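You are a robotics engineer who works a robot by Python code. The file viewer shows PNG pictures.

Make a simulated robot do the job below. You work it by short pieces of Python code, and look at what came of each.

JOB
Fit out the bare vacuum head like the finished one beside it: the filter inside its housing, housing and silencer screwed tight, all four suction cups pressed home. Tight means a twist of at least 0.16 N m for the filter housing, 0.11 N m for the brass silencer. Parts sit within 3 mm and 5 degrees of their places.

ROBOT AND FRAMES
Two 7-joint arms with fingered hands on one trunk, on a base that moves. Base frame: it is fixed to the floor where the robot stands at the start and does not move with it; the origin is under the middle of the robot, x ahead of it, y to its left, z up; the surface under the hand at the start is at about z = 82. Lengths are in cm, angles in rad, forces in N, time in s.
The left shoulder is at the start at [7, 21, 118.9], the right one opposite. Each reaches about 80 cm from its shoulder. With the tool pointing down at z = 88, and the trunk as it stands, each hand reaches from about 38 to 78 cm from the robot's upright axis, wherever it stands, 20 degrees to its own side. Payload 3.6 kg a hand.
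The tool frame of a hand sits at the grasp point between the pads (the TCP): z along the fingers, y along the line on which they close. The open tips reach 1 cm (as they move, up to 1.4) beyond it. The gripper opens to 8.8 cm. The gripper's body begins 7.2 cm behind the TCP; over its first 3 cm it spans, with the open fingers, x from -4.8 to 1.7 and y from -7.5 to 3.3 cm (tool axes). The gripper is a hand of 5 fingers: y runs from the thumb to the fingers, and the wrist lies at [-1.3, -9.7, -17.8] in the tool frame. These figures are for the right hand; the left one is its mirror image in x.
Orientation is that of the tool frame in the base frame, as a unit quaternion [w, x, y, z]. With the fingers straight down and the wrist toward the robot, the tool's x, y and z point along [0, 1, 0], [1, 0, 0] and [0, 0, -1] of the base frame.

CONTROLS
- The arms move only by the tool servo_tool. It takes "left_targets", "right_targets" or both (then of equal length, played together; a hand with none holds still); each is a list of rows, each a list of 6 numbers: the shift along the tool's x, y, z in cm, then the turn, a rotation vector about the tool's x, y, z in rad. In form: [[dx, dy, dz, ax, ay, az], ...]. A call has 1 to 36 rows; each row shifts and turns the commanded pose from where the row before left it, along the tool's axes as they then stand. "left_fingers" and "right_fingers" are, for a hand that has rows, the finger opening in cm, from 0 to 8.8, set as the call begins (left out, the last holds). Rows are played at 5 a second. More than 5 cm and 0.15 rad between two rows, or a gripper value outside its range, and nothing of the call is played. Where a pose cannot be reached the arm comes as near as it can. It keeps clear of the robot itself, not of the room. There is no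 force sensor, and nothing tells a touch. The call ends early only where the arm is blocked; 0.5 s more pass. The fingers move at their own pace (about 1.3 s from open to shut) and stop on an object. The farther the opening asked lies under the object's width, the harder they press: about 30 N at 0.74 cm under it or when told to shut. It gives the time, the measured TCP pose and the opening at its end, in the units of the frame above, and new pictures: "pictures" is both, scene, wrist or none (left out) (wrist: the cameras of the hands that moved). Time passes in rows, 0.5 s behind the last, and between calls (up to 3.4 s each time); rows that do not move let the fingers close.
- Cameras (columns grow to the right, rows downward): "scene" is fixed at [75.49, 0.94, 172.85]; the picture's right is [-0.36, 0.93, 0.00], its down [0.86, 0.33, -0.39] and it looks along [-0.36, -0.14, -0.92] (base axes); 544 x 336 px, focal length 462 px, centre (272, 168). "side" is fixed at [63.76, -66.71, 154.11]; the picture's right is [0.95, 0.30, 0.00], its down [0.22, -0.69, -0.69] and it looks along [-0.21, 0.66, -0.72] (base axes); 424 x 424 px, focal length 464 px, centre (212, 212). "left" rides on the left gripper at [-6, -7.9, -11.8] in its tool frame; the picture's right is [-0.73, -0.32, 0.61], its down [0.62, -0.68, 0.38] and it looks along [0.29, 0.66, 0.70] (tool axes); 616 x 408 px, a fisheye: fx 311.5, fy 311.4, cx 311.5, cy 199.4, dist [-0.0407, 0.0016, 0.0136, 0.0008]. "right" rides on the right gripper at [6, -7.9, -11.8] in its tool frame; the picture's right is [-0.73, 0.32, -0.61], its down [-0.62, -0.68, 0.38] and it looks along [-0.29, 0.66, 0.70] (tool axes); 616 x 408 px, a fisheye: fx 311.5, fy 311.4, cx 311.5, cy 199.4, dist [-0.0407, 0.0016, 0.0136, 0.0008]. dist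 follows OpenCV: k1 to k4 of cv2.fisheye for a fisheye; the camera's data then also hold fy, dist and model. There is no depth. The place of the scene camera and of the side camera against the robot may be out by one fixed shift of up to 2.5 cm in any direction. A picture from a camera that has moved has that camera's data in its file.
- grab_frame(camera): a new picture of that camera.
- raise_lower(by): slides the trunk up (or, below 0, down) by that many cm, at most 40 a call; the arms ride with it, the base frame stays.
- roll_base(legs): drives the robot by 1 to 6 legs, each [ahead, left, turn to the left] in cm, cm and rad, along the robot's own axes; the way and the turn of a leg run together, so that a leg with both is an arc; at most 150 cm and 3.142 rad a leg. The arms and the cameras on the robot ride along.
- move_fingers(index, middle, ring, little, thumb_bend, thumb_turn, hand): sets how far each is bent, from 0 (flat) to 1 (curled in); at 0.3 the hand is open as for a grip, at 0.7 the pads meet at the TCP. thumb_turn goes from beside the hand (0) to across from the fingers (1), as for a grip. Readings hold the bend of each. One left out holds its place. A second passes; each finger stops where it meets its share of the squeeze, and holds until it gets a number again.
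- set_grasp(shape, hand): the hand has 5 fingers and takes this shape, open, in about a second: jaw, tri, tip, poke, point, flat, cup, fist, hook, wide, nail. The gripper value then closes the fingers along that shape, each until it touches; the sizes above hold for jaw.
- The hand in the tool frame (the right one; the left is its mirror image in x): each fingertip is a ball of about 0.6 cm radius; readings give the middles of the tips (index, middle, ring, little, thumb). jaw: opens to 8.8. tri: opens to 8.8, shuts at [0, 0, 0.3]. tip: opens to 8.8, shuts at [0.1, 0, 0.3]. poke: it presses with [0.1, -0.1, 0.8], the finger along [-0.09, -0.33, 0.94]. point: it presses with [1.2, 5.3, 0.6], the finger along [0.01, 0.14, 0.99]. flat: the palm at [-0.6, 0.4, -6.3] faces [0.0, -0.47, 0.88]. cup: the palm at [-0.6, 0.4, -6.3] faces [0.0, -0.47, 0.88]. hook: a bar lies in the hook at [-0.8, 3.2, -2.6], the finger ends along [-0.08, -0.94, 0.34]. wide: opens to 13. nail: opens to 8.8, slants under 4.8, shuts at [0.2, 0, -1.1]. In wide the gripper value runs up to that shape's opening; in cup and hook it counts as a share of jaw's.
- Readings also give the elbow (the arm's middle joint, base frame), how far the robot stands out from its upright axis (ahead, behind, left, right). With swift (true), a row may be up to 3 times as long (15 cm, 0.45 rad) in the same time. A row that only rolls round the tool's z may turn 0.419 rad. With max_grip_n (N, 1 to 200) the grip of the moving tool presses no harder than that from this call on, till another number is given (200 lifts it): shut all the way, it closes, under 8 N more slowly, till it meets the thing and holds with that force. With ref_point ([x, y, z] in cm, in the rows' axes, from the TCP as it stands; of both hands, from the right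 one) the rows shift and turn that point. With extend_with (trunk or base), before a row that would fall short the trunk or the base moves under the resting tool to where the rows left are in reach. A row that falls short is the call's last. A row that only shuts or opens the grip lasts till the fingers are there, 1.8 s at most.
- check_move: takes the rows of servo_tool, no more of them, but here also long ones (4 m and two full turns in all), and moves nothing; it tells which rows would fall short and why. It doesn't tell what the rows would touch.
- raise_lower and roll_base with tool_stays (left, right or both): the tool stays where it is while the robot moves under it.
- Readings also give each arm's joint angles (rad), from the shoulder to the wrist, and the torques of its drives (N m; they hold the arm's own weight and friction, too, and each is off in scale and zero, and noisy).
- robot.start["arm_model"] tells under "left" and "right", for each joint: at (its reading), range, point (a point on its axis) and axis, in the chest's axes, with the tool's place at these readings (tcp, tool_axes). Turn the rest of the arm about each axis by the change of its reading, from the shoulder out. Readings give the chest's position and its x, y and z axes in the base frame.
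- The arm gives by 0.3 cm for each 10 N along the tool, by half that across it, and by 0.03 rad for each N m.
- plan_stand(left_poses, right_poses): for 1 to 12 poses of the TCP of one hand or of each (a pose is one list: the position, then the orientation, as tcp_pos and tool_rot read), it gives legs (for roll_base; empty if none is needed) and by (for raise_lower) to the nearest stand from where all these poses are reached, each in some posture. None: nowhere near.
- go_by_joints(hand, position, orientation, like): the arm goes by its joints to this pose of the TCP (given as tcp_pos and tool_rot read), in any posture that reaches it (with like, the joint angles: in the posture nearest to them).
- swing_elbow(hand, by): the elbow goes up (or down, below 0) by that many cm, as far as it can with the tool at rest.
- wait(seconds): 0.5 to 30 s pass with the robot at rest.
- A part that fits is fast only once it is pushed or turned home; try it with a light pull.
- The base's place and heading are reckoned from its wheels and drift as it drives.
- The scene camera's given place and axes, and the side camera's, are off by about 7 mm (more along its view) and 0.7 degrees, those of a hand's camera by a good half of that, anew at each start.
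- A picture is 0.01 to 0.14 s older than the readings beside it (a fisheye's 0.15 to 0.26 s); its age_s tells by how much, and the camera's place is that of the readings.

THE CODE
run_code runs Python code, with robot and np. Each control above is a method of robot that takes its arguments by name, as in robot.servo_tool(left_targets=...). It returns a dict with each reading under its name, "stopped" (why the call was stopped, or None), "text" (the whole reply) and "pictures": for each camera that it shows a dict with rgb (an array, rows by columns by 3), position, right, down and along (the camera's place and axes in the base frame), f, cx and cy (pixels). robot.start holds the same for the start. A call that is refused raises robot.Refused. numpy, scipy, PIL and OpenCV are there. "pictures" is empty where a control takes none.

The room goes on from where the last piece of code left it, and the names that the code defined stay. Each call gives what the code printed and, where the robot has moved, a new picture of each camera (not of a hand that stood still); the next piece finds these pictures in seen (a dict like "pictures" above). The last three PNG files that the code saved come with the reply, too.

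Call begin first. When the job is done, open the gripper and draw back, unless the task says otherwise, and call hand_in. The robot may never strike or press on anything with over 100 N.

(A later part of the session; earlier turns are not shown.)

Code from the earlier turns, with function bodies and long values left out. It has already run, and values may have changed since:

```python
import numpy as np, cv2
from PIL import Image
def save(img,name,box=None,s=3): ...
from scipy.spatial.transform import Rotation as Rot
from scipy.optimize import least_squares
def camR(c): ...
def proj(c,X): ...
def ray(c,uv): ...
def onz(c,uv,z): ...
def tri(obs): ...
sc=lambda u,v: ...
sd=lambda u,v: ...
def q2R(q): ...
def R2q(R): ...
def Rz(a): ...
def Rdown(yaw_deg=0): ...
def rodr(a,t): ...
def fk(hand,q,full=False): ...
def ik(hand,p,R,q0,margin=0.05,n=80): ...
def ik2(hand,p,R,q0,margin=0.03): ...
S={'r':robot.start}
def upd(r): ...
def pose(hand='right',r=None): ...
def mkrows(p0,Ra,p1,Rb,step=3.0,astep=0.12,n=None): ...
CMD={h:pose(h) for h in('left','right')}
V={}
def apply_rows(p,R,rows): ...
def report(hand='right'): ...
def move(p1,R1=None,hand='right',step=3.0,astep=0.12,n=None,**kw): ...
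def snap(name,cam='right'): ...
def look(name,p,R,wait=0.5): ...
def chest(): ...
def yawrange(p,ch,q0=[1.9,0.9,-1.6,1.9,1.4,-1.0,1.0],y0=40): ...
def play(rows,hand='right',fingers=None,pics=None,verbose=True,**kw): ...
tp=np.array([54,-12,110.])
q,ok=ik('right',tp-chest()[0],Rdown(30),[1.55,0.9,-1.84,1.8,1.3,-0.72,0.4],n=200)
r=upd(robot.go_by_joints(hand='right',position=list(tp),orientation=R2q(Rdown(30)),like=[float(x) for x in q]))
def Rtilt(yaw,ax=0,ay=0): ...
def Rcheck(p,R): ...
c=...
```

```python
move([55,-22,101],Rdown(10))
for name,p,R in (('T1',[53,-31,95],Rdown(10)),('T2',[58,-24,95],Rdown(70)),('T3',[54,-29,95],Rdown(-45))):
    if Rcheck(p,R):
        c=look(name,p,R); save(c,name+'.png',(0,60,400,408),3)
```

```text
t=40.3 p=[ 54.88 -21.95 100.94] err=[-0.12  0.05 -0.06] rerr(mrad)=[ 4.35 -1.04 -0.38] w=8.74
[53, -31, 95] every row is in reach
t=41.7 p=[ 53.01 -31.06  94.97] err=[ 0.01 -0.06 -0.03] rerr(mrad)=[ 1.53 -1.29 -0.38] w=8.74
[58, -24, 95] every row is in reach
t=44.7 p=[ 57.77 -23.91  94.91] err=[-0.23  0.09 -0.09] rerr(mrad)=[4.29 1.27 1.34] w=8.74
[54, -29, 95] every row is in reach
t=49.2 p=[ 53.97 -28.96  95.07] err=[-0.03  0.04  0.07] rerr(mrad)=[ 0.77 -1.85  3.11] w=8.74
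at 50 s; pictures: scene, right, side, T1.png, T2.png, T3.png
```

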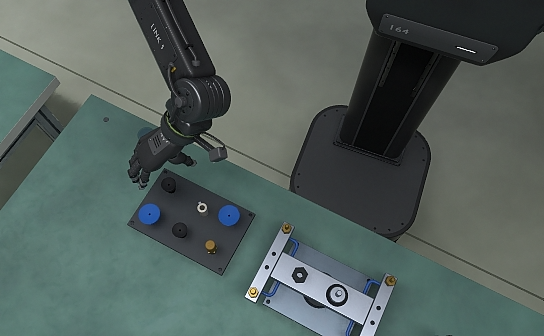

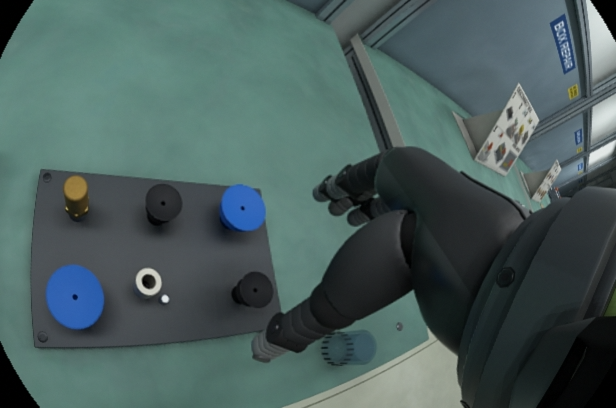

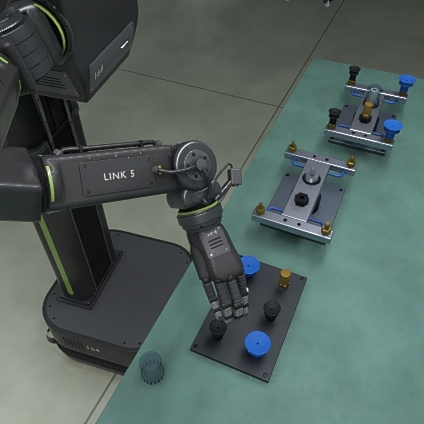

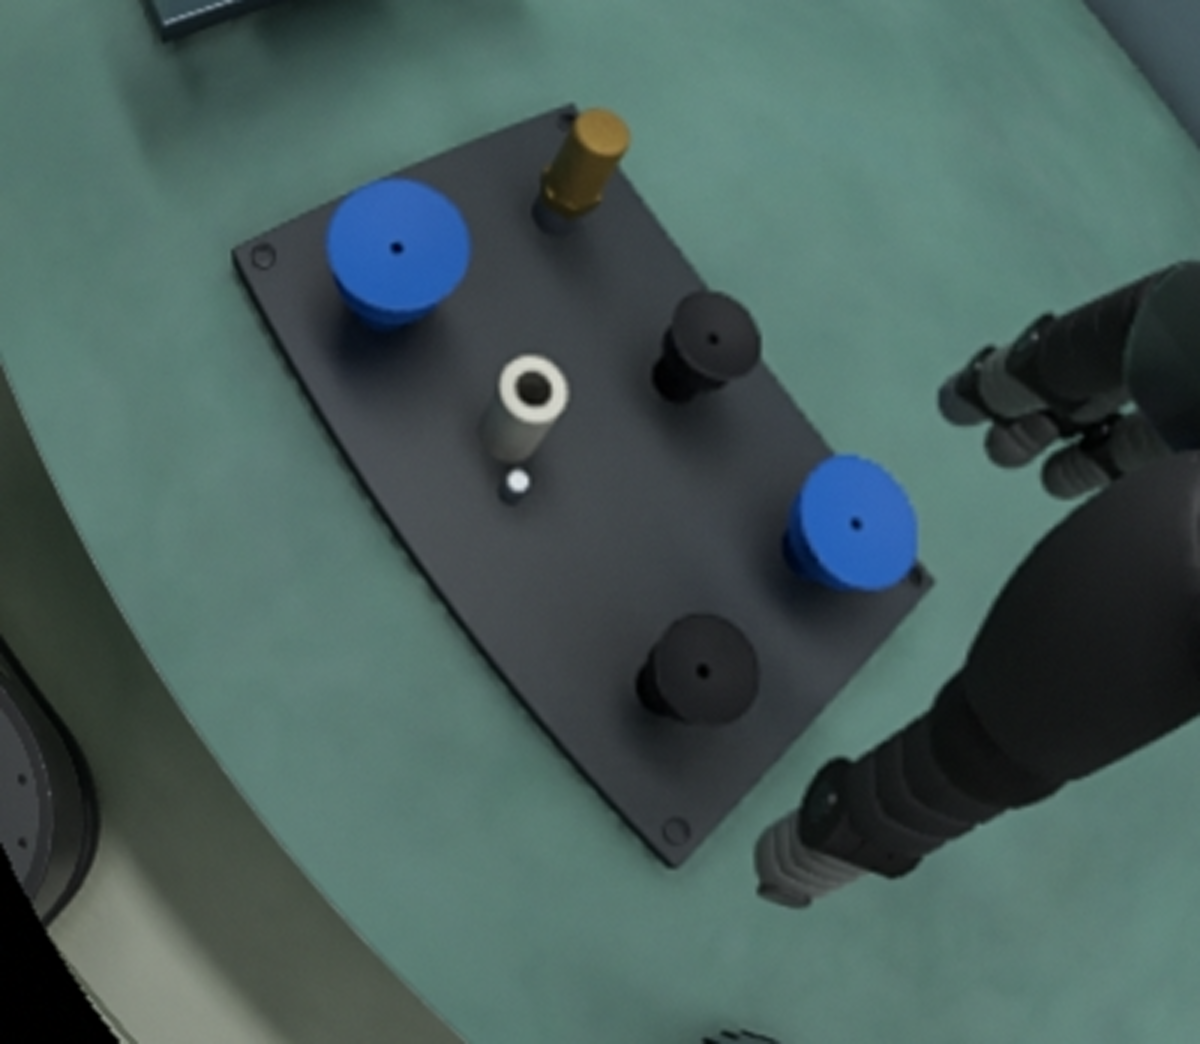

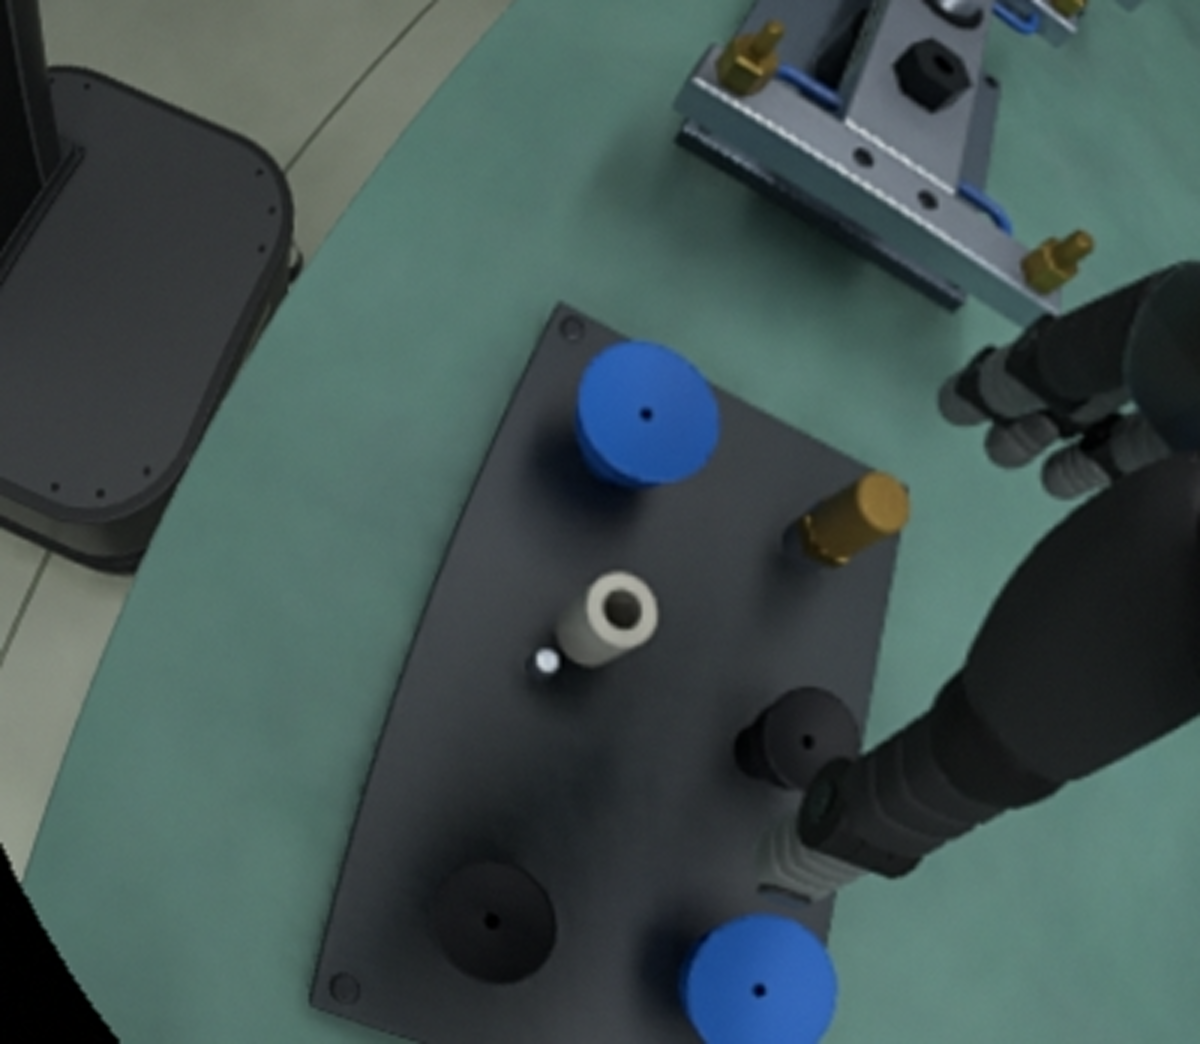

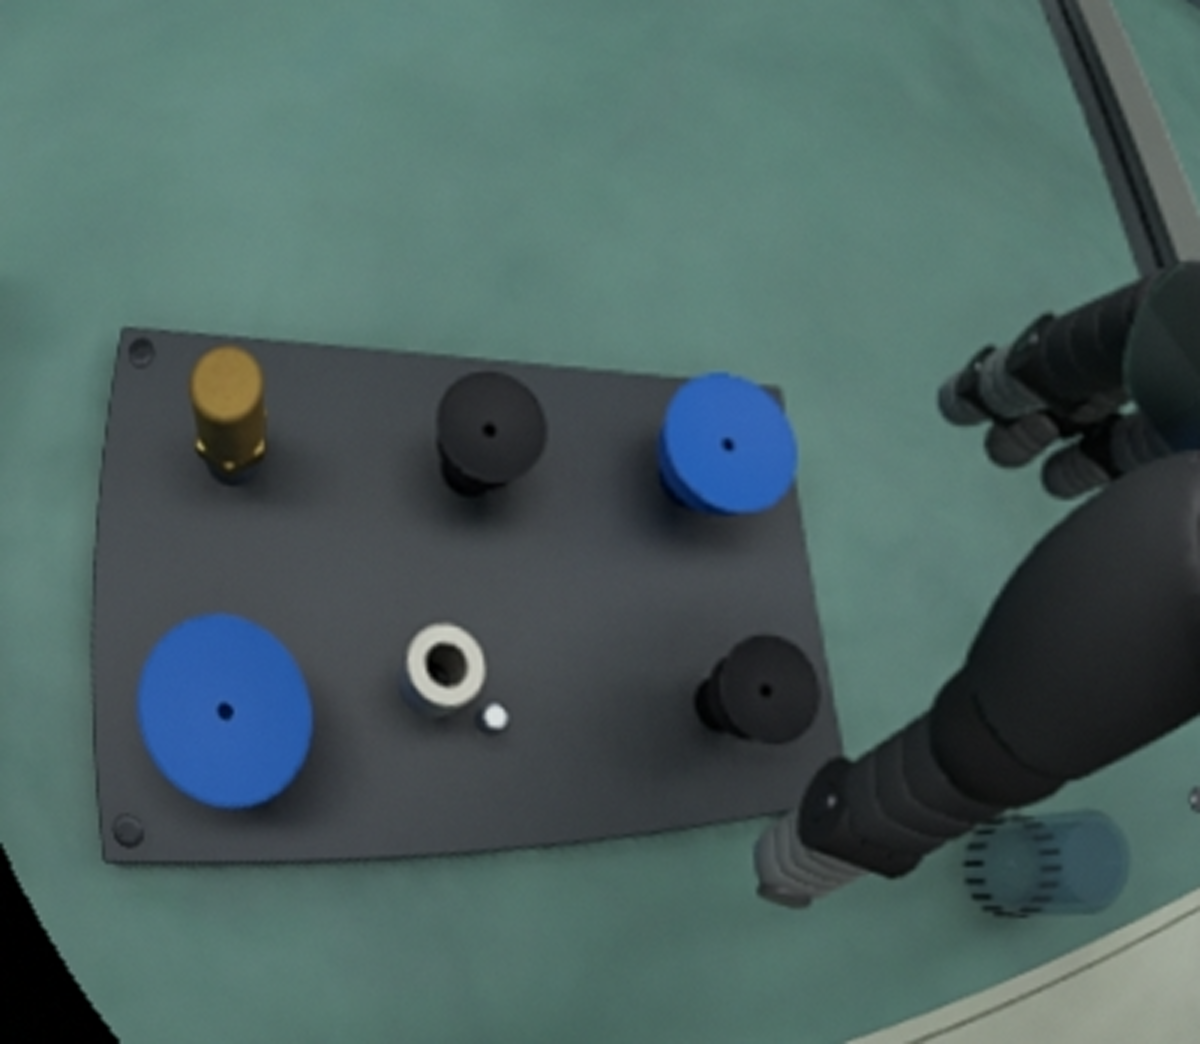

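```python
for name,p,R in (('G1',[47,-42,94],Rdown(-30)),('G2',[48,-43,94],Rdown(50))):
    if Rcheck(p,R):
        c=look(name,p,R); save(c,name+'.png',(0,60,400,408),3)
print(S['r']['right_joint angles'])
```

```text
[47, -42, 94] every row is in reach
t=51.3 p=[ 47.06 -41.79  93.86] err=[ 0.06  0.21 -0.14] rerr(mrad)=[-4.46 -0.27 -4.44] w=8.74
[48, -43, 94] every row is in reach
t=54.7 p=[ 48.07 -43.17  94.12] err=[ 0.07 -0.17  0.12] rerr(mrad)=[1.37 3.76 0.25] w=8.74
[1.922, 1.635, -2.131, 1.456, 2.201, -1.094, -1.264]
at 55 s; pictures: scene, right, side, G1.png, G2.png
```

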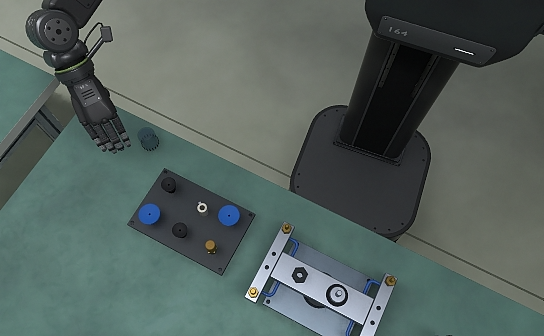

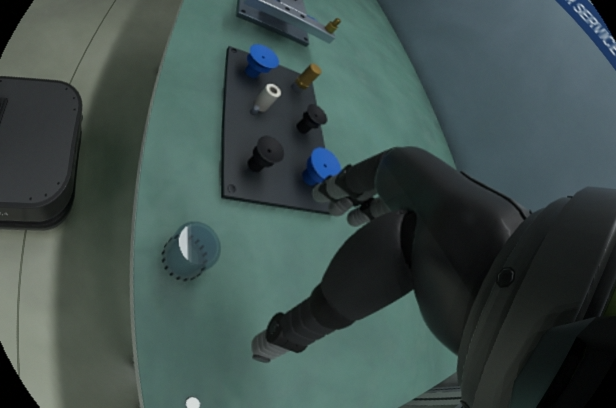

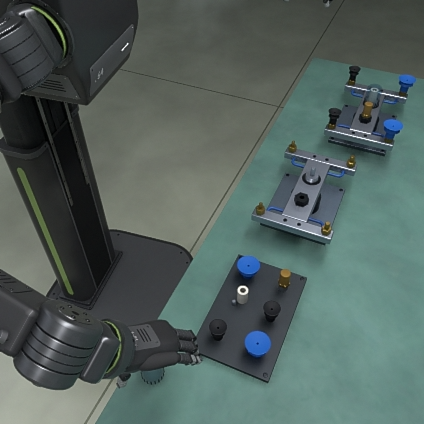

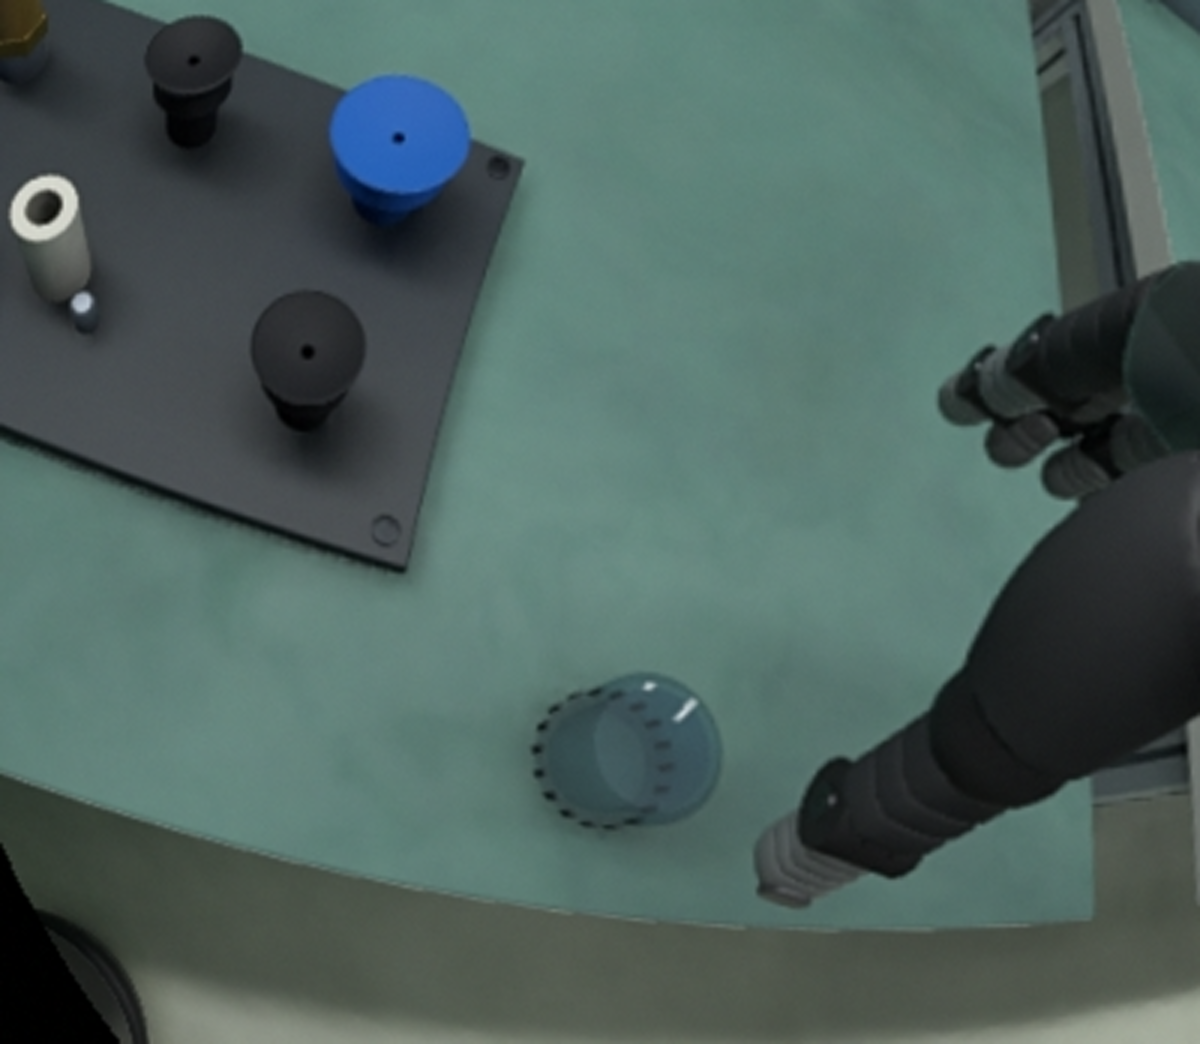

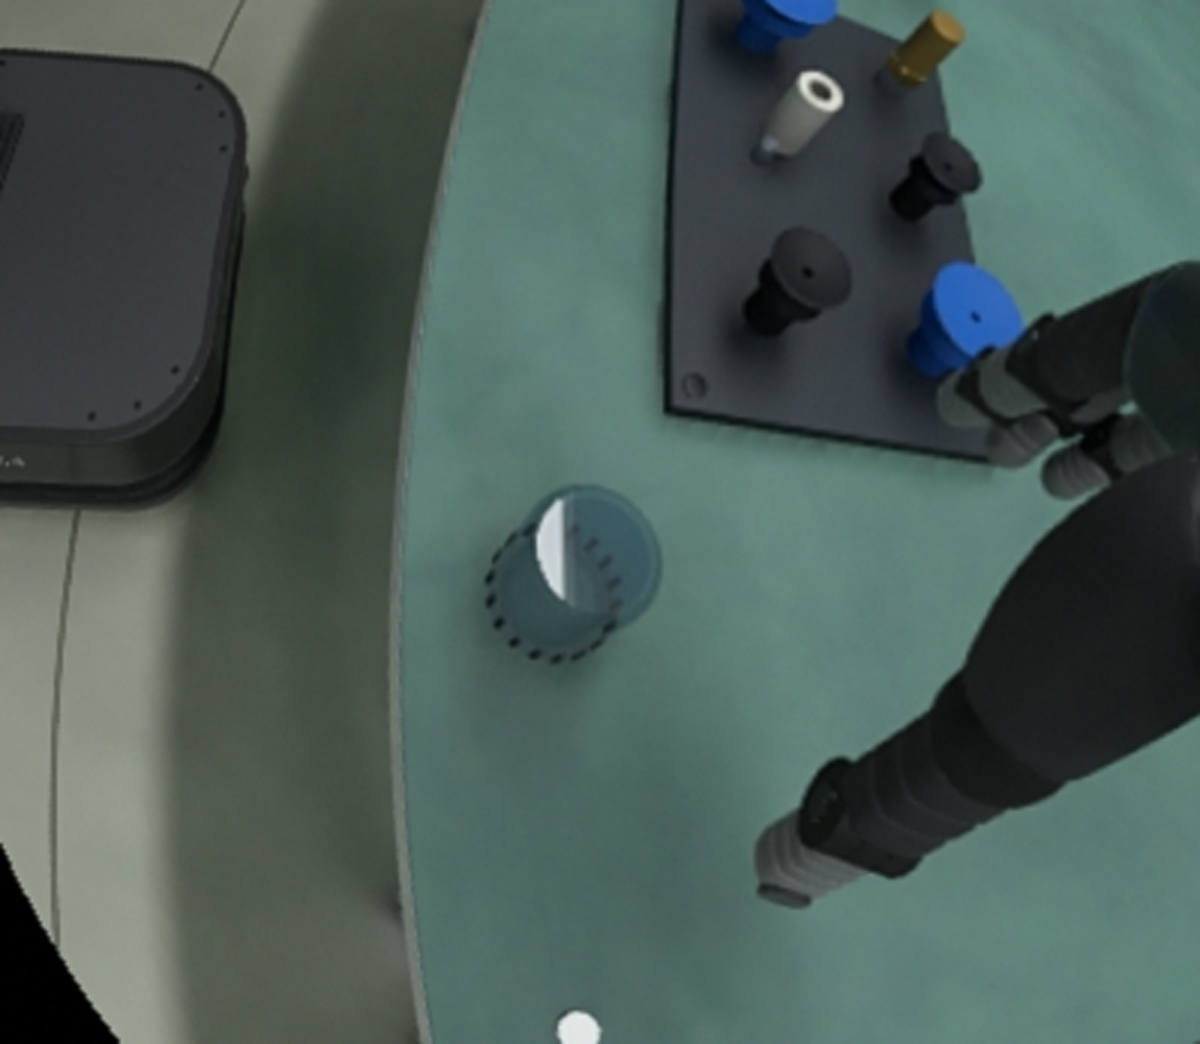

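```python
raw={
'H1':(3,0,dict(hA=(441,270),hB=(506,246),hC=(819,786),hD=(870,734),bNL=(340,467),bNR=(599,840),n3=(317,267),n4=(642,169),n1=(746,884),spig=(622,366),port=(746,592),blueA=(948,1102),filter=(1053,1164),blackA=(1137,1070),peg=(1024,1202),fC=(443,41),fD=(495,33))),
'H0':(3,0,dict(hA=(587,410),hB=(650,385),bNL=(479,604),bNR=(747,971),n3=(476,421),n4=(784,306),spig=(790,538),port=(901,752),sil=(1158,1062),blueA=(1052,1193),fC=(563,142),fD=(616,133),fblackR=(490,78),fblueR=(748,56))),
'F1':(3,0,dict(fC=(880,652),fD=(938,649),fblackR=(822,614),fblueL=(955,199),ffilter=(883,293),fsil=(941,449),n3=(715,1075),bNL=(659,1134))),
'H3':(3,0,dict(hA=(798,517),hB=(861,566),hC=(502,1111),hD=(601,1159),bNL=(596,553),bNR=(368,929),bFL=(863,743),bFR=(716,1119),n3=(709,384),n1=(314,1003),spig=(794,683),port=(659,932),fC=(1005,421),fD=(1049,461),ffilter=(1125,259),fsil=(1116,321))),
'H4':(3,0,dict(hA=(194,824),hB=(203,710),hC=(907,861),hD=(896,775),bNL=(306,1028),bFR=(739,677),n4=(233,472),n3=(181,1050),n2=(921,599),spig=(498,770),port=(753,803))),
'H5':(2,0,dict(hA=(279,360),hB=(320,363),hC=(479,744),bNL=(186,466),bNR=(313,757),n3=(209,319),n4=(411,339),spig=(381,440),port=(442,603),n1=(421,783),fC=(305,235),fD=(336,242),fblueR=(420,212),fblackR=(274,168))),
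'H6':(2,0,dict(hA=(430,155),hB=(481,148),hC=(544,568),hD=(595,548),bNL=(341,257),bNR=(414,536),bFL=(544,220),n3=(332,146),n4=(590,118),spig=(509,265),n1=(454,615),port=(541,436),sil=(667,724),blueA=(546,769),blackA=(682,799))),
'H7':(2,0,dict(hA=(375,386),hB=(416,366),bNL=(339,504),bFL=(500,412),n3=(289,399),n4=(489,302),spig=(471,436),port=(566,567),n1=(547,752),fC=(371,240),fD=(404,228),fblueR=(468,158),fblackR=(301,214),fblueL=(356,68),fsil=(354,146),ffilter=(320,116))),
'T1':(3,60,dict(blueA=(397,247),blackA=(713,339),blueB=(856,524),blackB=(703,671),filter=(533,388),peg=(518,481),sil=(602,133),tNL=(263,256),tNR=(676,831))),
'T2':(3,60,dict(blueA=(646,414),blackA=(808,742),blueB=(759,990),blackB=(492,921),filter=(622,609),peg=(547,661),sil=(883,502),tNL=(572,328),tNR=(344,989),hC=(863,157),hD=(928,200),n1=(774,28),n2=(1083,240),port=(944,64))),
'T3':(3,60,dict(blueA=(225,711),blackA=(489,430),blueB=(728,444),blackB=(766,690),filter=(446,665),peg=(495,716),sil=(227,383),tNL=(128,830))),
'G1':(3,60,dict(blackA=(194,61),blueB=(398,138),blackB=(307,352),filter=(45,208),peg=(83,302),tNR=(385,530),htop=(657,748))),
'G2':(3,60,dict(blackA=(949,167),blueB=(976,317),blackB=(808,272),filter=(820,92),sil=(946,27),tNR=(694,385),htop=(598,556))),
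}
def darkdot(c,uv,rad):
    g=c['rgb'].astype(float).mean(2); u,v=uv
    for _ in range(3):
        R_=int(rad+3); x0,y0=int(round(u)),int(round(v))
        ys,xs=np.mgrid[y0-R_:y0+R_+1,x0-R_:x0+R_+1]; 
        if xs.min()<0 or ys.min()<0 or ys.max()>=g.shape[0] or xs.max()>=g.shape[1]: return np.array(uv)
        pch=g[ys,xs]; d=np.hypot(xs-u,ys-v)
        bg=np.median(pch[(d>rad)&(d<rad+1.5)]); mn=pch[d<=rad].min()
        w=np.clip((bg-pch)/(bg-mn+1e-6)-0.25,0,0.5)*(d<=rad)
        u,v=(w*xs).sum()/w.sum(),(w*ys).sum()/w.sum()
    return np.array([u,v])
OBS=[]
for vn,(s,y0,d) in raw.items():
    for k,(X,Y) in d.items():
        uv=np.array([(X+.5)/s-.5,y0+(Y+.5)/s-.5]); sg=0.7
        if k in('hA','hB','hC','hD','fC','fD'): 
            u2=darkdot(V[vn],uv,7 if k[0]=='h' else 4.5); 
            if np.linalg.norm(u2-uv)<1.2: uv=u2; sg=0.3
        elif k[:4] in('blue','blac') or k[:3]=='fbl':
            u2=darkdot(V[vn],uv,4)
            if np.linalg.norm(u2-uv)<1.2: uv=u2; sg=0.3
        elif k[0]=='b': sg=0.5
        OBS.append((vn,k,uv,sg))
def corr(c,he,dv=None):
    Rc=camR(c).T; U,_,Vt=np.linalg.svd(Rc); Rc=U@Vt
    p=c['position']+Rc@he[:3]; R=Rc@Rot.from_rotvec(he[3:6]).as_matrix()
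    if dv is not None:
        tp=c.get('tp',p); dR=Rot.from_rotvec(dv[3:]).as_matrix(); p=tp+dR@(p-tp)+dv[:3]; R=dR@R
    d=dict(c); d['position']=p; d['right'],d['down'],d['along']=R.T
    if len(he)>6: d['f']=c['f']*(1+he[6]); d['fy']=c.get('fy',c['f'])*(1+he[6])
    return d
def BA(OBS,sp=0.04,sr=0.002,sf=1e-5):
    vs=sorted({o[0] for o in OBS}); ks=sorted({o[1] for o in OBS})
    X0=np.array([tri([(V[o[0]],o[2]) for o in OBS if o[1]==k])[0] for k in ks])
    byv={v:([ks.index(o[1]) for o in OBS if o[0]==v],np.array([o[2] for o in OBS if o[0]==v]),np.array([o[3] for o in OBS if o[0]==v])) for v in vs}
    def f(x):
        he=x[:7]; dv=x[7:7+6*len(vs)].reshape(-1,6); X=x[7+6*len(vs):].reshape(-1,3); res=[]
        for i,v in enumerate(vs):
            ii,uv,sg=byv[v]; res.append(((np.atleast_2d(proj(corr(V[v],he,dv[i]),X[ii]))-uv)/sg[:,None]).ravel())
        return np.concatenate(res+[(dv/np.r_[[sp]*3,[sr]*3]).ravel(),he/np.r_[[.4]*3,[.008]*3,sf]])
    x0=np.r_[np.zeros(7+6*len(vs)),X0.ravel()]
    r=least_squares(f,x0,loss='soft_l1',f_scale=2,x_scale='jac')
    x=r.x; cov=np.linalg.inv(r.jac.T@r.jac); sd_=np.sqrt(np.diag(cov))
    n=2*len(OBS); print('rms',np.sqrt(np.mean(r.fun[:n]**2)),'he',x[:3],x[3:7]*1000,'sd',sd_[:3],sd_[3:7]*1000)
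    dv=dict(zip(vs,x[7:7+6*len(vs)].reshape(-1,6))); X=dict(zip(ks,x[7+6*len(vs):].reshape(-1,3))); SD=dict(zip(ks,sd_[7+6*len(vs):].reshape(-1,3)))
    return x[:7],dv,X,SD
he,DV,X,SD=BA(OBS,sf=0.01)
he,DV,X,SD=BA(OBS)
for v in DV: print(v,DV[v][:3],DV[v][3:]*1000)
for k in X: print(k,X[k],SD[k])
for vn,k,uv,sg in OBS:
    e=proj(corr(V[vn],he,DV[vn]),X[k])-uv
    if np.linalg.norm(e)>1.0: print('res',vn,k,e)
```

```text
rms 0.3866088033519343 he [ 0.14 -0.38 -0.87] [-1.67  3.41  3.89 -0.58] sd [0.07 0.06 0.1 ] [1.6  1.85 1.09 2.78]
rms 0.3864494084441776 he [ 0.14 -0.39 -0.89] [-1.73  3.32  3.9  -0.  ] sd [0.07 0.06 0.07] [1.57 1.79 1.09 0.01]
F1 [-0.01 -0.03 -0.  ] [-0.51  0.67 -0.56]
G1 [ 0.04 -0.04  0.02] [-0.23 -0.86 -0.57]
G2 [-0.01  0.01  0.  ] [0.39 0.17 0.25]
H0 [-0.02 -0.04  0.02] [-0.88 -1.    0.08]
H1 [ 0.04 -0.    0.  ] [-0.37 -1.42  1.54]
H3 [-0.03  0.02 -0.02] [-0.62  1.32 -0.42]
H4 [ 0.01  0.07 -0.  ] [ 1.12 -0.57 -1.01]
H5 [-0.03  0.05  0.03] [2.42 0.34 1.63]
H6 [ 0.1 -0.1 -0. ] [-2.35 -2.18  0.24]
H7 [0.06 0.02 0.01] [-0.12 -0.63  0.28]
T1 [-0.04  0.    0.  ] [0.03 0.79 1.49]
T2 [-0.01 -0.01 -0.01] [-0.76 -0.09 -1.06]
T3 [-0.05  0.03 -0.06] [ 0.63  1.51 -0.26]
bFL [69.06 11.27 83.22] [0.18 0.15 0.33]
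bFR [67.37 -3.99 82.98] [0.08 0.06 0.17]
bNL [56.83 12.77 83.1 ] [0.04 0.04 0.11]
bNR [55.01 -2.5  83.09] [0.04 0.04 0.14]
blackA [ 61.13 -24.71  85.73] [0.04 0.03 0.1 ]
blackB [ 53.38 -30.83  85.74] [0.03 0.03 0.11]
blueA [ 55.02 -16.94  85.72] [0.03 0.03 0.1 ]
blueB [ 60.32 -31.65  85.74] [0.04 0.03 0.11]
fC [69.28 26.2  88.07] [0.08 0.07 0.12]
fD [72.05 25.86 88.07] [0.08 0.07 0.12]
fblackR [64.14 26.8  92.3 ] [0.07 0.07 0.12]
fblueL [79.72 46.1  92.25] [0.35 0.32 0.27]
fblueR [77.32 25.32 92.29] [0.27 0.18 0.19]
ffilter [72.19 39.31 92.19] [0.18 0.22 0.19]
filter [ 55.43 -22.53  85.81] [0.04 0.04 0.12]
fsil [71.37 31.95 92.63] [0.14 0.14 0.16]
hA [61.9  14.99 88.09] [0.04 0.04 0.1 ]
hB [64.69 14.67 88.08] [0.05 0.04 0.1 ]
hC [59.45 -5.83 88.05] [0.03 0.03 0.09]
hD [62.25 -6.19 88.04] [0.03 0.03 0.1 ]
htop [ 45.07 -39.95  86.59] [0.05 0.05 0.16]
n1 [54.28 -5.23 90.5 ] [0.04 0.04 0.11]
n2 [67.38 -6.76 90.56] [0.07 0.08 0.12]
n3 [56.76 15.6  90.56] [0.04 0.05 0.11]
n4 [69.91 14.07 90.54] [0.1  0.06 0.14]
peg [ 54.21 -23.89  83.78] [0.05 0.04 0.13]
port [61.58 -0.05 89.4 ] [0.05 0.04 0.11]
sil [ 61.99 -17.77  87.25] [0.05 0.05 0.11]
spig [62.45  7.4  91.11] [0.05 0.04 0.11]
tNL [ 52.72 -13.47  82.92] [0.05 0.08 0.19]
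tNR [ 50.32 -33.67  82.93] [0.05 0.04 0.15]
res H5 fblackR [-0.89  0.57]
res H7 n1 [ 0.3  -1.31]
res H7 fblueR [0.04 1.21]
at 55 s; pictures: none, as the robot has not moved
```

```python
def overlay(c,pts=(),curves=(),box=None,s=4,name='a.png',gain=1.0,ret=False):
    img=c['rgb']; 
    if box is None: box=(0,0,img.shape[1],img.shape[0])
    x0,y0,x1,y1=[int(b) for b in box]; x0=max(x0,0);y0=max(y0,0)
    im=img[y0:y1,x0:x1].astype(float)
    if gain!=1: im=255*(im/255)**(1/gain)
    im=cv2.resize(im.clip(0,255).astype(np.uint8),None,fx=s,fy=s,interpolation=cv2.INTER_CUBIC)
    cv=lambda uv:((np.atleast_2d(uv)-[x0,y0]+.5)*s-.5)
    for X_,col in pts:
        for u in cv(proj(c,X_)): cv2.drawMarker(im,(int(round(u[0])),int(round(u[1]))),col,cv2.MARKER_CROSS,9,1)
    for X_,col in curves:
        u=cv(proj(c,X_)); cv2.polylines(im,[np.round(u*16).astype(np.int32)],False,col,1,cv2.LINE_AA,4)
    if ret: return im
    Image.fromarray(im).save(name)
def circ(cen,r,ax=(0,0,1),n=48):
    ax=np.array(ax,float); ax/=np.linalg.norm(ax); a=np.cross(ax,[1,0.01,0.02]); a/=np.linalg.norm(a); b=np.cross(ax,a); t=np.linspace(0,2*np.pi,n+1)
    return np.array(cen)+r*(np.outer(np.cos(t),a)+np.outer(np.sin(t),b))
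RED=(255,40,40);YEL=(255,255,0);CYA=(0,255,255);MAG=(255,0,255)
# nominal camera in the tool frame
L=[(V[v]['tR'].T@(V[v]['position']-V[v]['tp']),V[v]['tR'].T@camR(V[v]).T) for v in raw]
cp=np.mean([l[0] for l in L],0); cR=Rot.from_matrix(np.array([l[1] for l in L])).mean().as_matrix()
print(cp,np.std([l[0] for l in L],0),'\n',cR.T)
def toolcam(c,h):
    d=dict(c); d['position']=cp; d['right'],d['down'],d['along']=cR.T; return corr(d,h)
tips=np.array(S['r']['right_fingertips']); c=V['G1']
ims=[]
for h,col in((np.zeros(7),YEL),(he,RED)):
    tc=toolcam(c,h); print(tc['position'],proj(tc,tips).ravel())
    cur=[(circ(t,0.6,t-tc['position']),col) for t in tips]
    ims.append(np.vstack([overlay(tc,curves=cur,box=(300,160,380,240),s=7,ret=True,gain=1.4),overlay(tc,curves=cur,box=(230,300,310,380),s=7,ret=True,gain=1.4)]))
Image.fromarray(np.hstack(ims)).save('a.png')
```

```text
[  6.03  -7.93 -11.8 ] [0.1  0.06 0.07] 
 [[-0.73  0.32 -0.61]
 [-0.62 -0.68  0.38]
 [-0.29  0.66  0.7 ]]
[  6.03  -7.93 -11.8 ] [325.51 188.17 342.02 202.22 360.06 213.52 393.33 219.83 265.75 348.83]
[  6.43  -8.2  -12.66] [321.59 194.33 337.51 207.49 354.85 218.15 386.61 224.23 265.44 346.91]
at 55 s; pictures: a.png
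```

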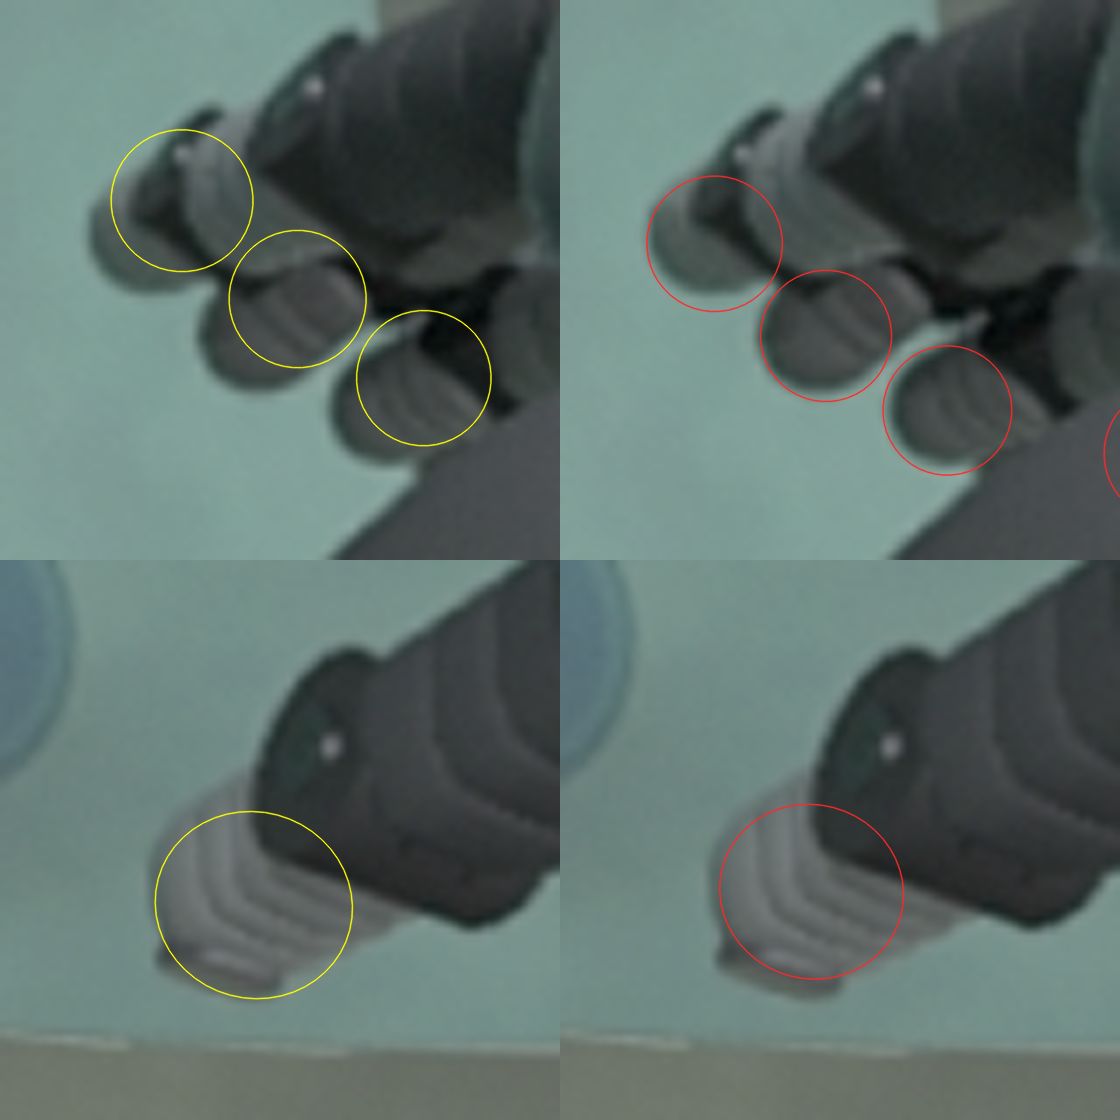

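```python
def C(name): return corr(V[name],he,DV.get(name))
def snap(name,cam='right'):
    g=robot.grab_frame(camera=cam); c=dict(g['pictures'][cam]); c['cam']=cam
    if cam=='right':
        Rc=camR(c).T; U,_,Vt=np.linalg.svd(Rc); c['tR']=U@Vt@cR.T; c['tp']=c['position']-c['tR']@cp
        c['cmd']=(CMD['right'][0].copy(),CMD['right'][1].copy())
    V[name]=c; DV.pop(name,None); return c
move([48,-38,97],Rdown(20))
p,R=[52,-34,93],Rtilt(25,-38,10)
print(R[:,2], p+R@np.array([-1.3,-9.7,-17.8]), p+R@np.array([0,-5,0]),p+R@cp)
if Rcheck(p,R):
    c=look('T4',p,R); save(c,'a.png',(60,60,360,408),4)
```

```text
t=56.8 p=[ 48.01 -37.96  97.14] err=[0.01 0.04 0.14] rerr(mrad)=[ 0.98 -5.57 -3.65] w=8.74
[ 0.49  0.4  -0.77] [ 36.78 -45.08 100.63] [ 48.31 -35.41  89.94] [ 37.58 -35.78  98.25]
[52, -34, 93] every row is in reach
t=59.5 p=[ 52.   -33.98  93.06] err=[0.   0.02 0.06] rerr(mrad)=[-1.83  2.21  0.85] w=8.74
at 60 s; pictures: scene, right, side, a.png
```

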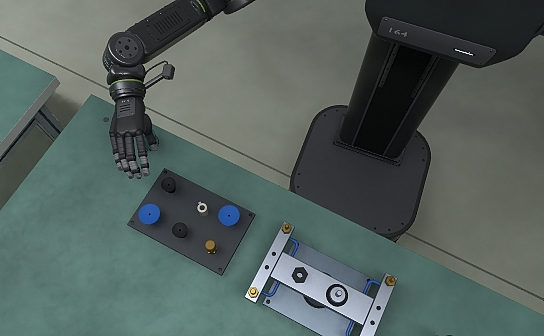

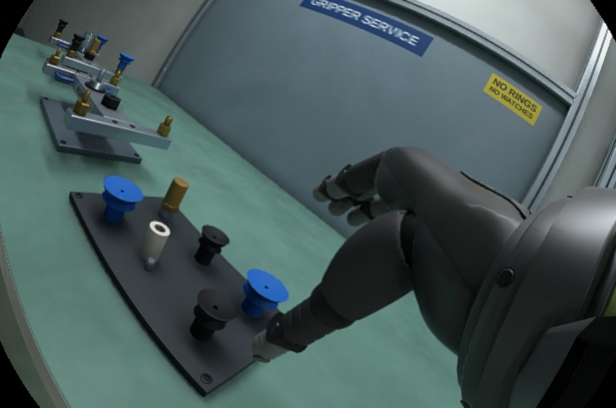

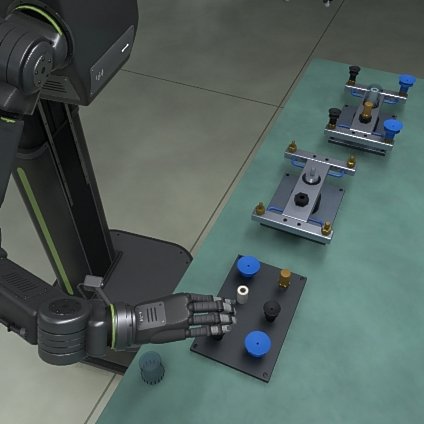

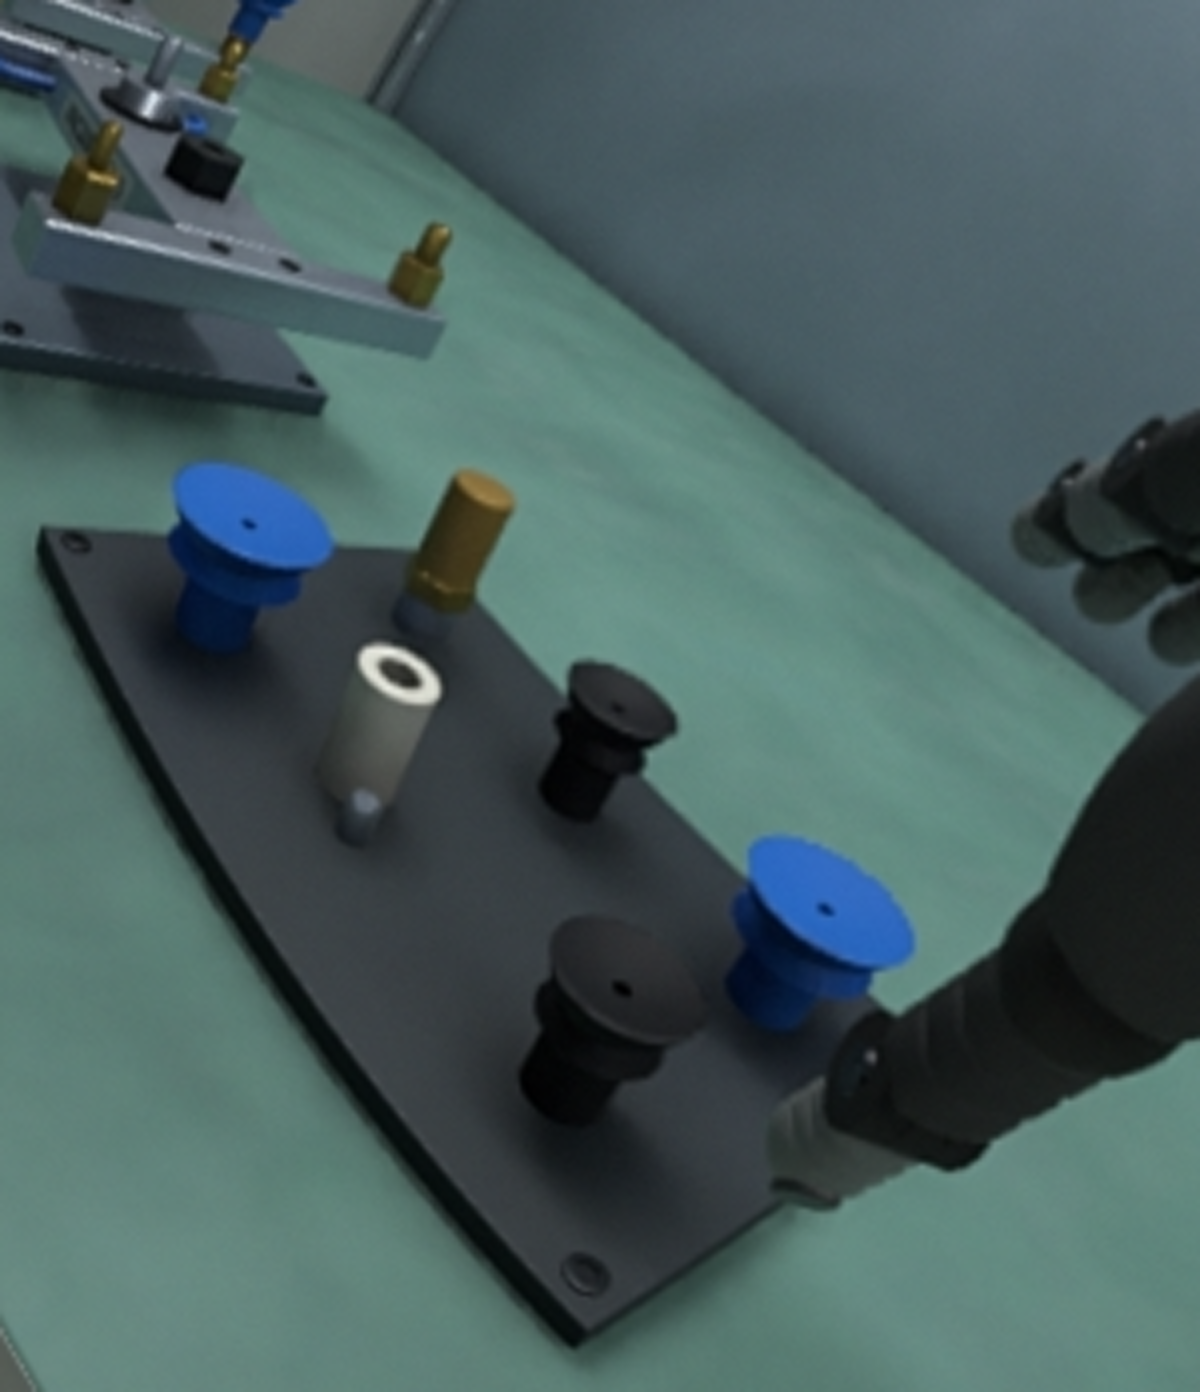

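```python
def rect(c,xy,z0,z1,w=2.5,ppc=80,gain=1.5,grid=True,rings=(),label=None):
    xy=np.array(xy[:2],float); d=xy-c['position'][:2]; d/=np.linalg.norm(d); e=np.array([d[1],-d[0]])
    us=np.arange(-w,w,1/ppc); zs=np.arange(z1,z0,-1/ppc); U,Z=np.meshgrid(us,zs)
    Pn=np.c_[xy[0]+U.ravel()*e[0],xy[1]+U.ravel()*e[1],Z.ravel()]
    uv=proj(c,Pn).astype(np.float32)
    im=cv2.remap(np.ascontiguousarray(c['rgb']),uv[:,0].reshape(U.shape),uv[:,1].reshape(U.shape),cv2.INTER_CUBIC)
    im=(255*(im/255.)**(1/gain)).astype(np.uint8)
    def topix(Xs):
        Xs=np.atleast_2d(Xs); o=c['position']; dd=Xs-o; t=((xy-o[:2])@d)/(dd[:,:2]@d); Y=o+dd*t[:,None]
        return np.c_[((Y[:,:2]-xy)@e+w)*ppc,(z1-Y[:,2])*ppc]
    if grid:
        for z in np.arange(np.ceil(z0*2)/2,z1,0.5):
            y=int(round((z1-z)*ppc)); cv2.line(im,(0,y),(10,y),YEL,1); cv2.line(im,(int(w*ppc)-3,y),(int(w*ppc)+3,y),YEL,1)
            if abs(z-round(z))<.01: cv2.putText(im,str(int(round(z))),(12,y+4),0,0.4,YEL,1)
        for u in np.arange(-np.floor(w*2)/2,w,0.5):
            x=int(round((u+w)*ppc)); cv2.line(im,(x,0),(x,12 if abs(u-round(u))<.01 else 6),YEL,1)
    for g in rings:
        Xs=circ([xy[0],xy[1],g[0]],g[1]) if np.isscalar(g[0]) else g[0]
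        col=g[2] if len(g)>2 else (RED if np.isscalar(g[0]) else g[1])
        cv2.polylines(im,[np.round(topix(Xs)*16).astype(np.int32)],False,col,1,cv2.LINE_AA,4)
    if label: cv2.putText(im,label,(40,28),0,0.5,(255,255,255),1)
    return im
def sheet(rows,name='a.png'):
    R_=[]
    for r in rows:
        h=max(i.shape[0] for i in r); R_.append(np.hstack([np.pad(i,((0,h-i.shape[0]),(0,3),(0,0))) for i in r]))
    w=max(i.shape[1] for i in R_); Image.fromarray(np.vstack([np.pad(i,((0,3),(0,w-i.shape[1]),(0,0))) for i in R_])).save(name)
c=C('T4')
sheet([[rect(c,X[k],81.5,88.2,gain=2.0,label=k) for k in('blackB','blueB','blueA')],[rect(c,X[k],81.5,88.2,gain=2,label=k) for k in('blackA','sil','filter')]])
```

```text
at 60 s; pictures: a.png
```

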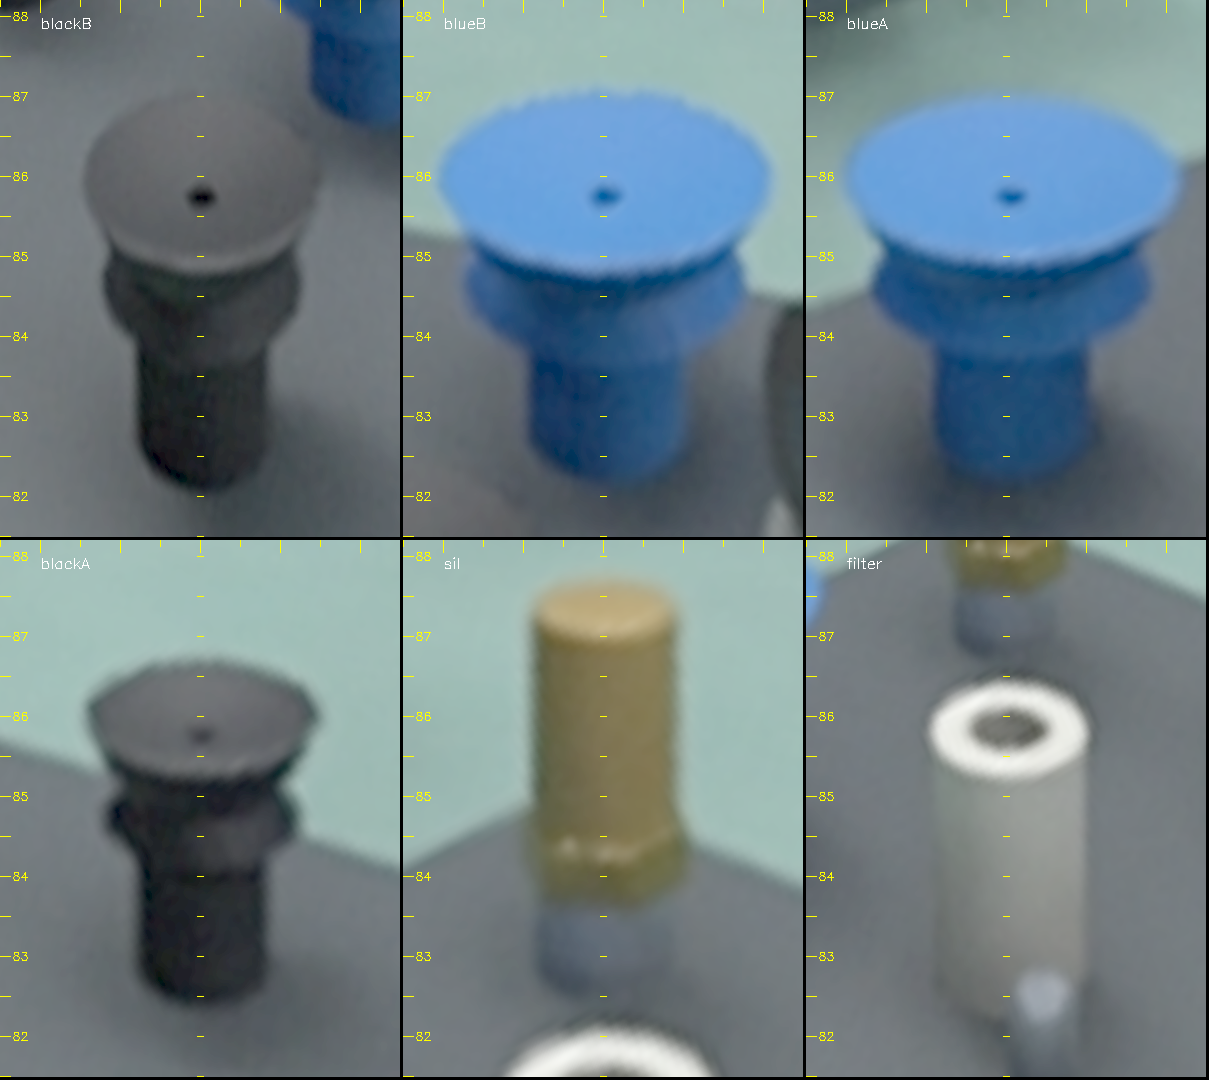

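```python
move([52,-24,100],Rdown(0))
Z=[0,0,0,0,0,0]
def grip(w,n=1,force=None,hand='right',verbose=True):
    kw={} if force is None else {'max_grip_n':force}
    r=play([Z]*n,hand,fingers=w,verbose=False,**kw)
    if verbose: print('w',w,'->',r[hand+'_width'],'bend',r[hand+'_bend'],'tips',np.array(r[hand+'_fingertips']).round(2).tolist())
    return r
ims=[]
for sh in('tri','jaw'):
    r=upd(robot.set_grasp(shape=sh,hand='right')); print(sh,r['right_width'],r['right_fingertips'])
    row=[]
    for w in(6,4,3,1.8):
        grip(w); 
        if w in(4,1.8):
            row.append(overlay(snap('tmp'),box=(220,130,460,380),s=2,ret=True,gain=1.5))
    row.append(overlay(snap('tmp','side'),box=(150,150,275,275),s=4,ret=True,gain=1.8))
    ims.append(row)
sheet(ims)
```

```text
!! ['right hand out of reach, approached as far as the arm can: row 3 (row 3: joint 1, 2, 3 at its end (1 is at the shoulder); short by 0.4 cm and 0.017 rad)']
t=61.3 p=[ 51.81 -30.09  95.72] err=[-0.19 -6.09 -4.28] rerr(mrad)=[ 188.46 -371.22  252.71] w=8.74
Traceback (most recent call last):
  File "code19", line 2, in <module>
    move([52,-24,100],Rdown(0))
    ~~~~^^^^^^^^^^^^^^^^^^^^^^^
  File "code6", line 27, in move
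    return play(mkrows(p0,Ra,np.array(p1,float),R1,step,astep,n),hand,**kw)
  File "code10", line 12, in play
    print('!!',extra); report(hand); CMD[hand]=pose(hand); raise RuntimeError('move ended early')
                                                           ^^^^^^^^^^^^^^^^^^^^^^^^^^^^^^^^^^^^^^
RuntimeError: move ended early
at 61 s; pictures: scene, right, side
```

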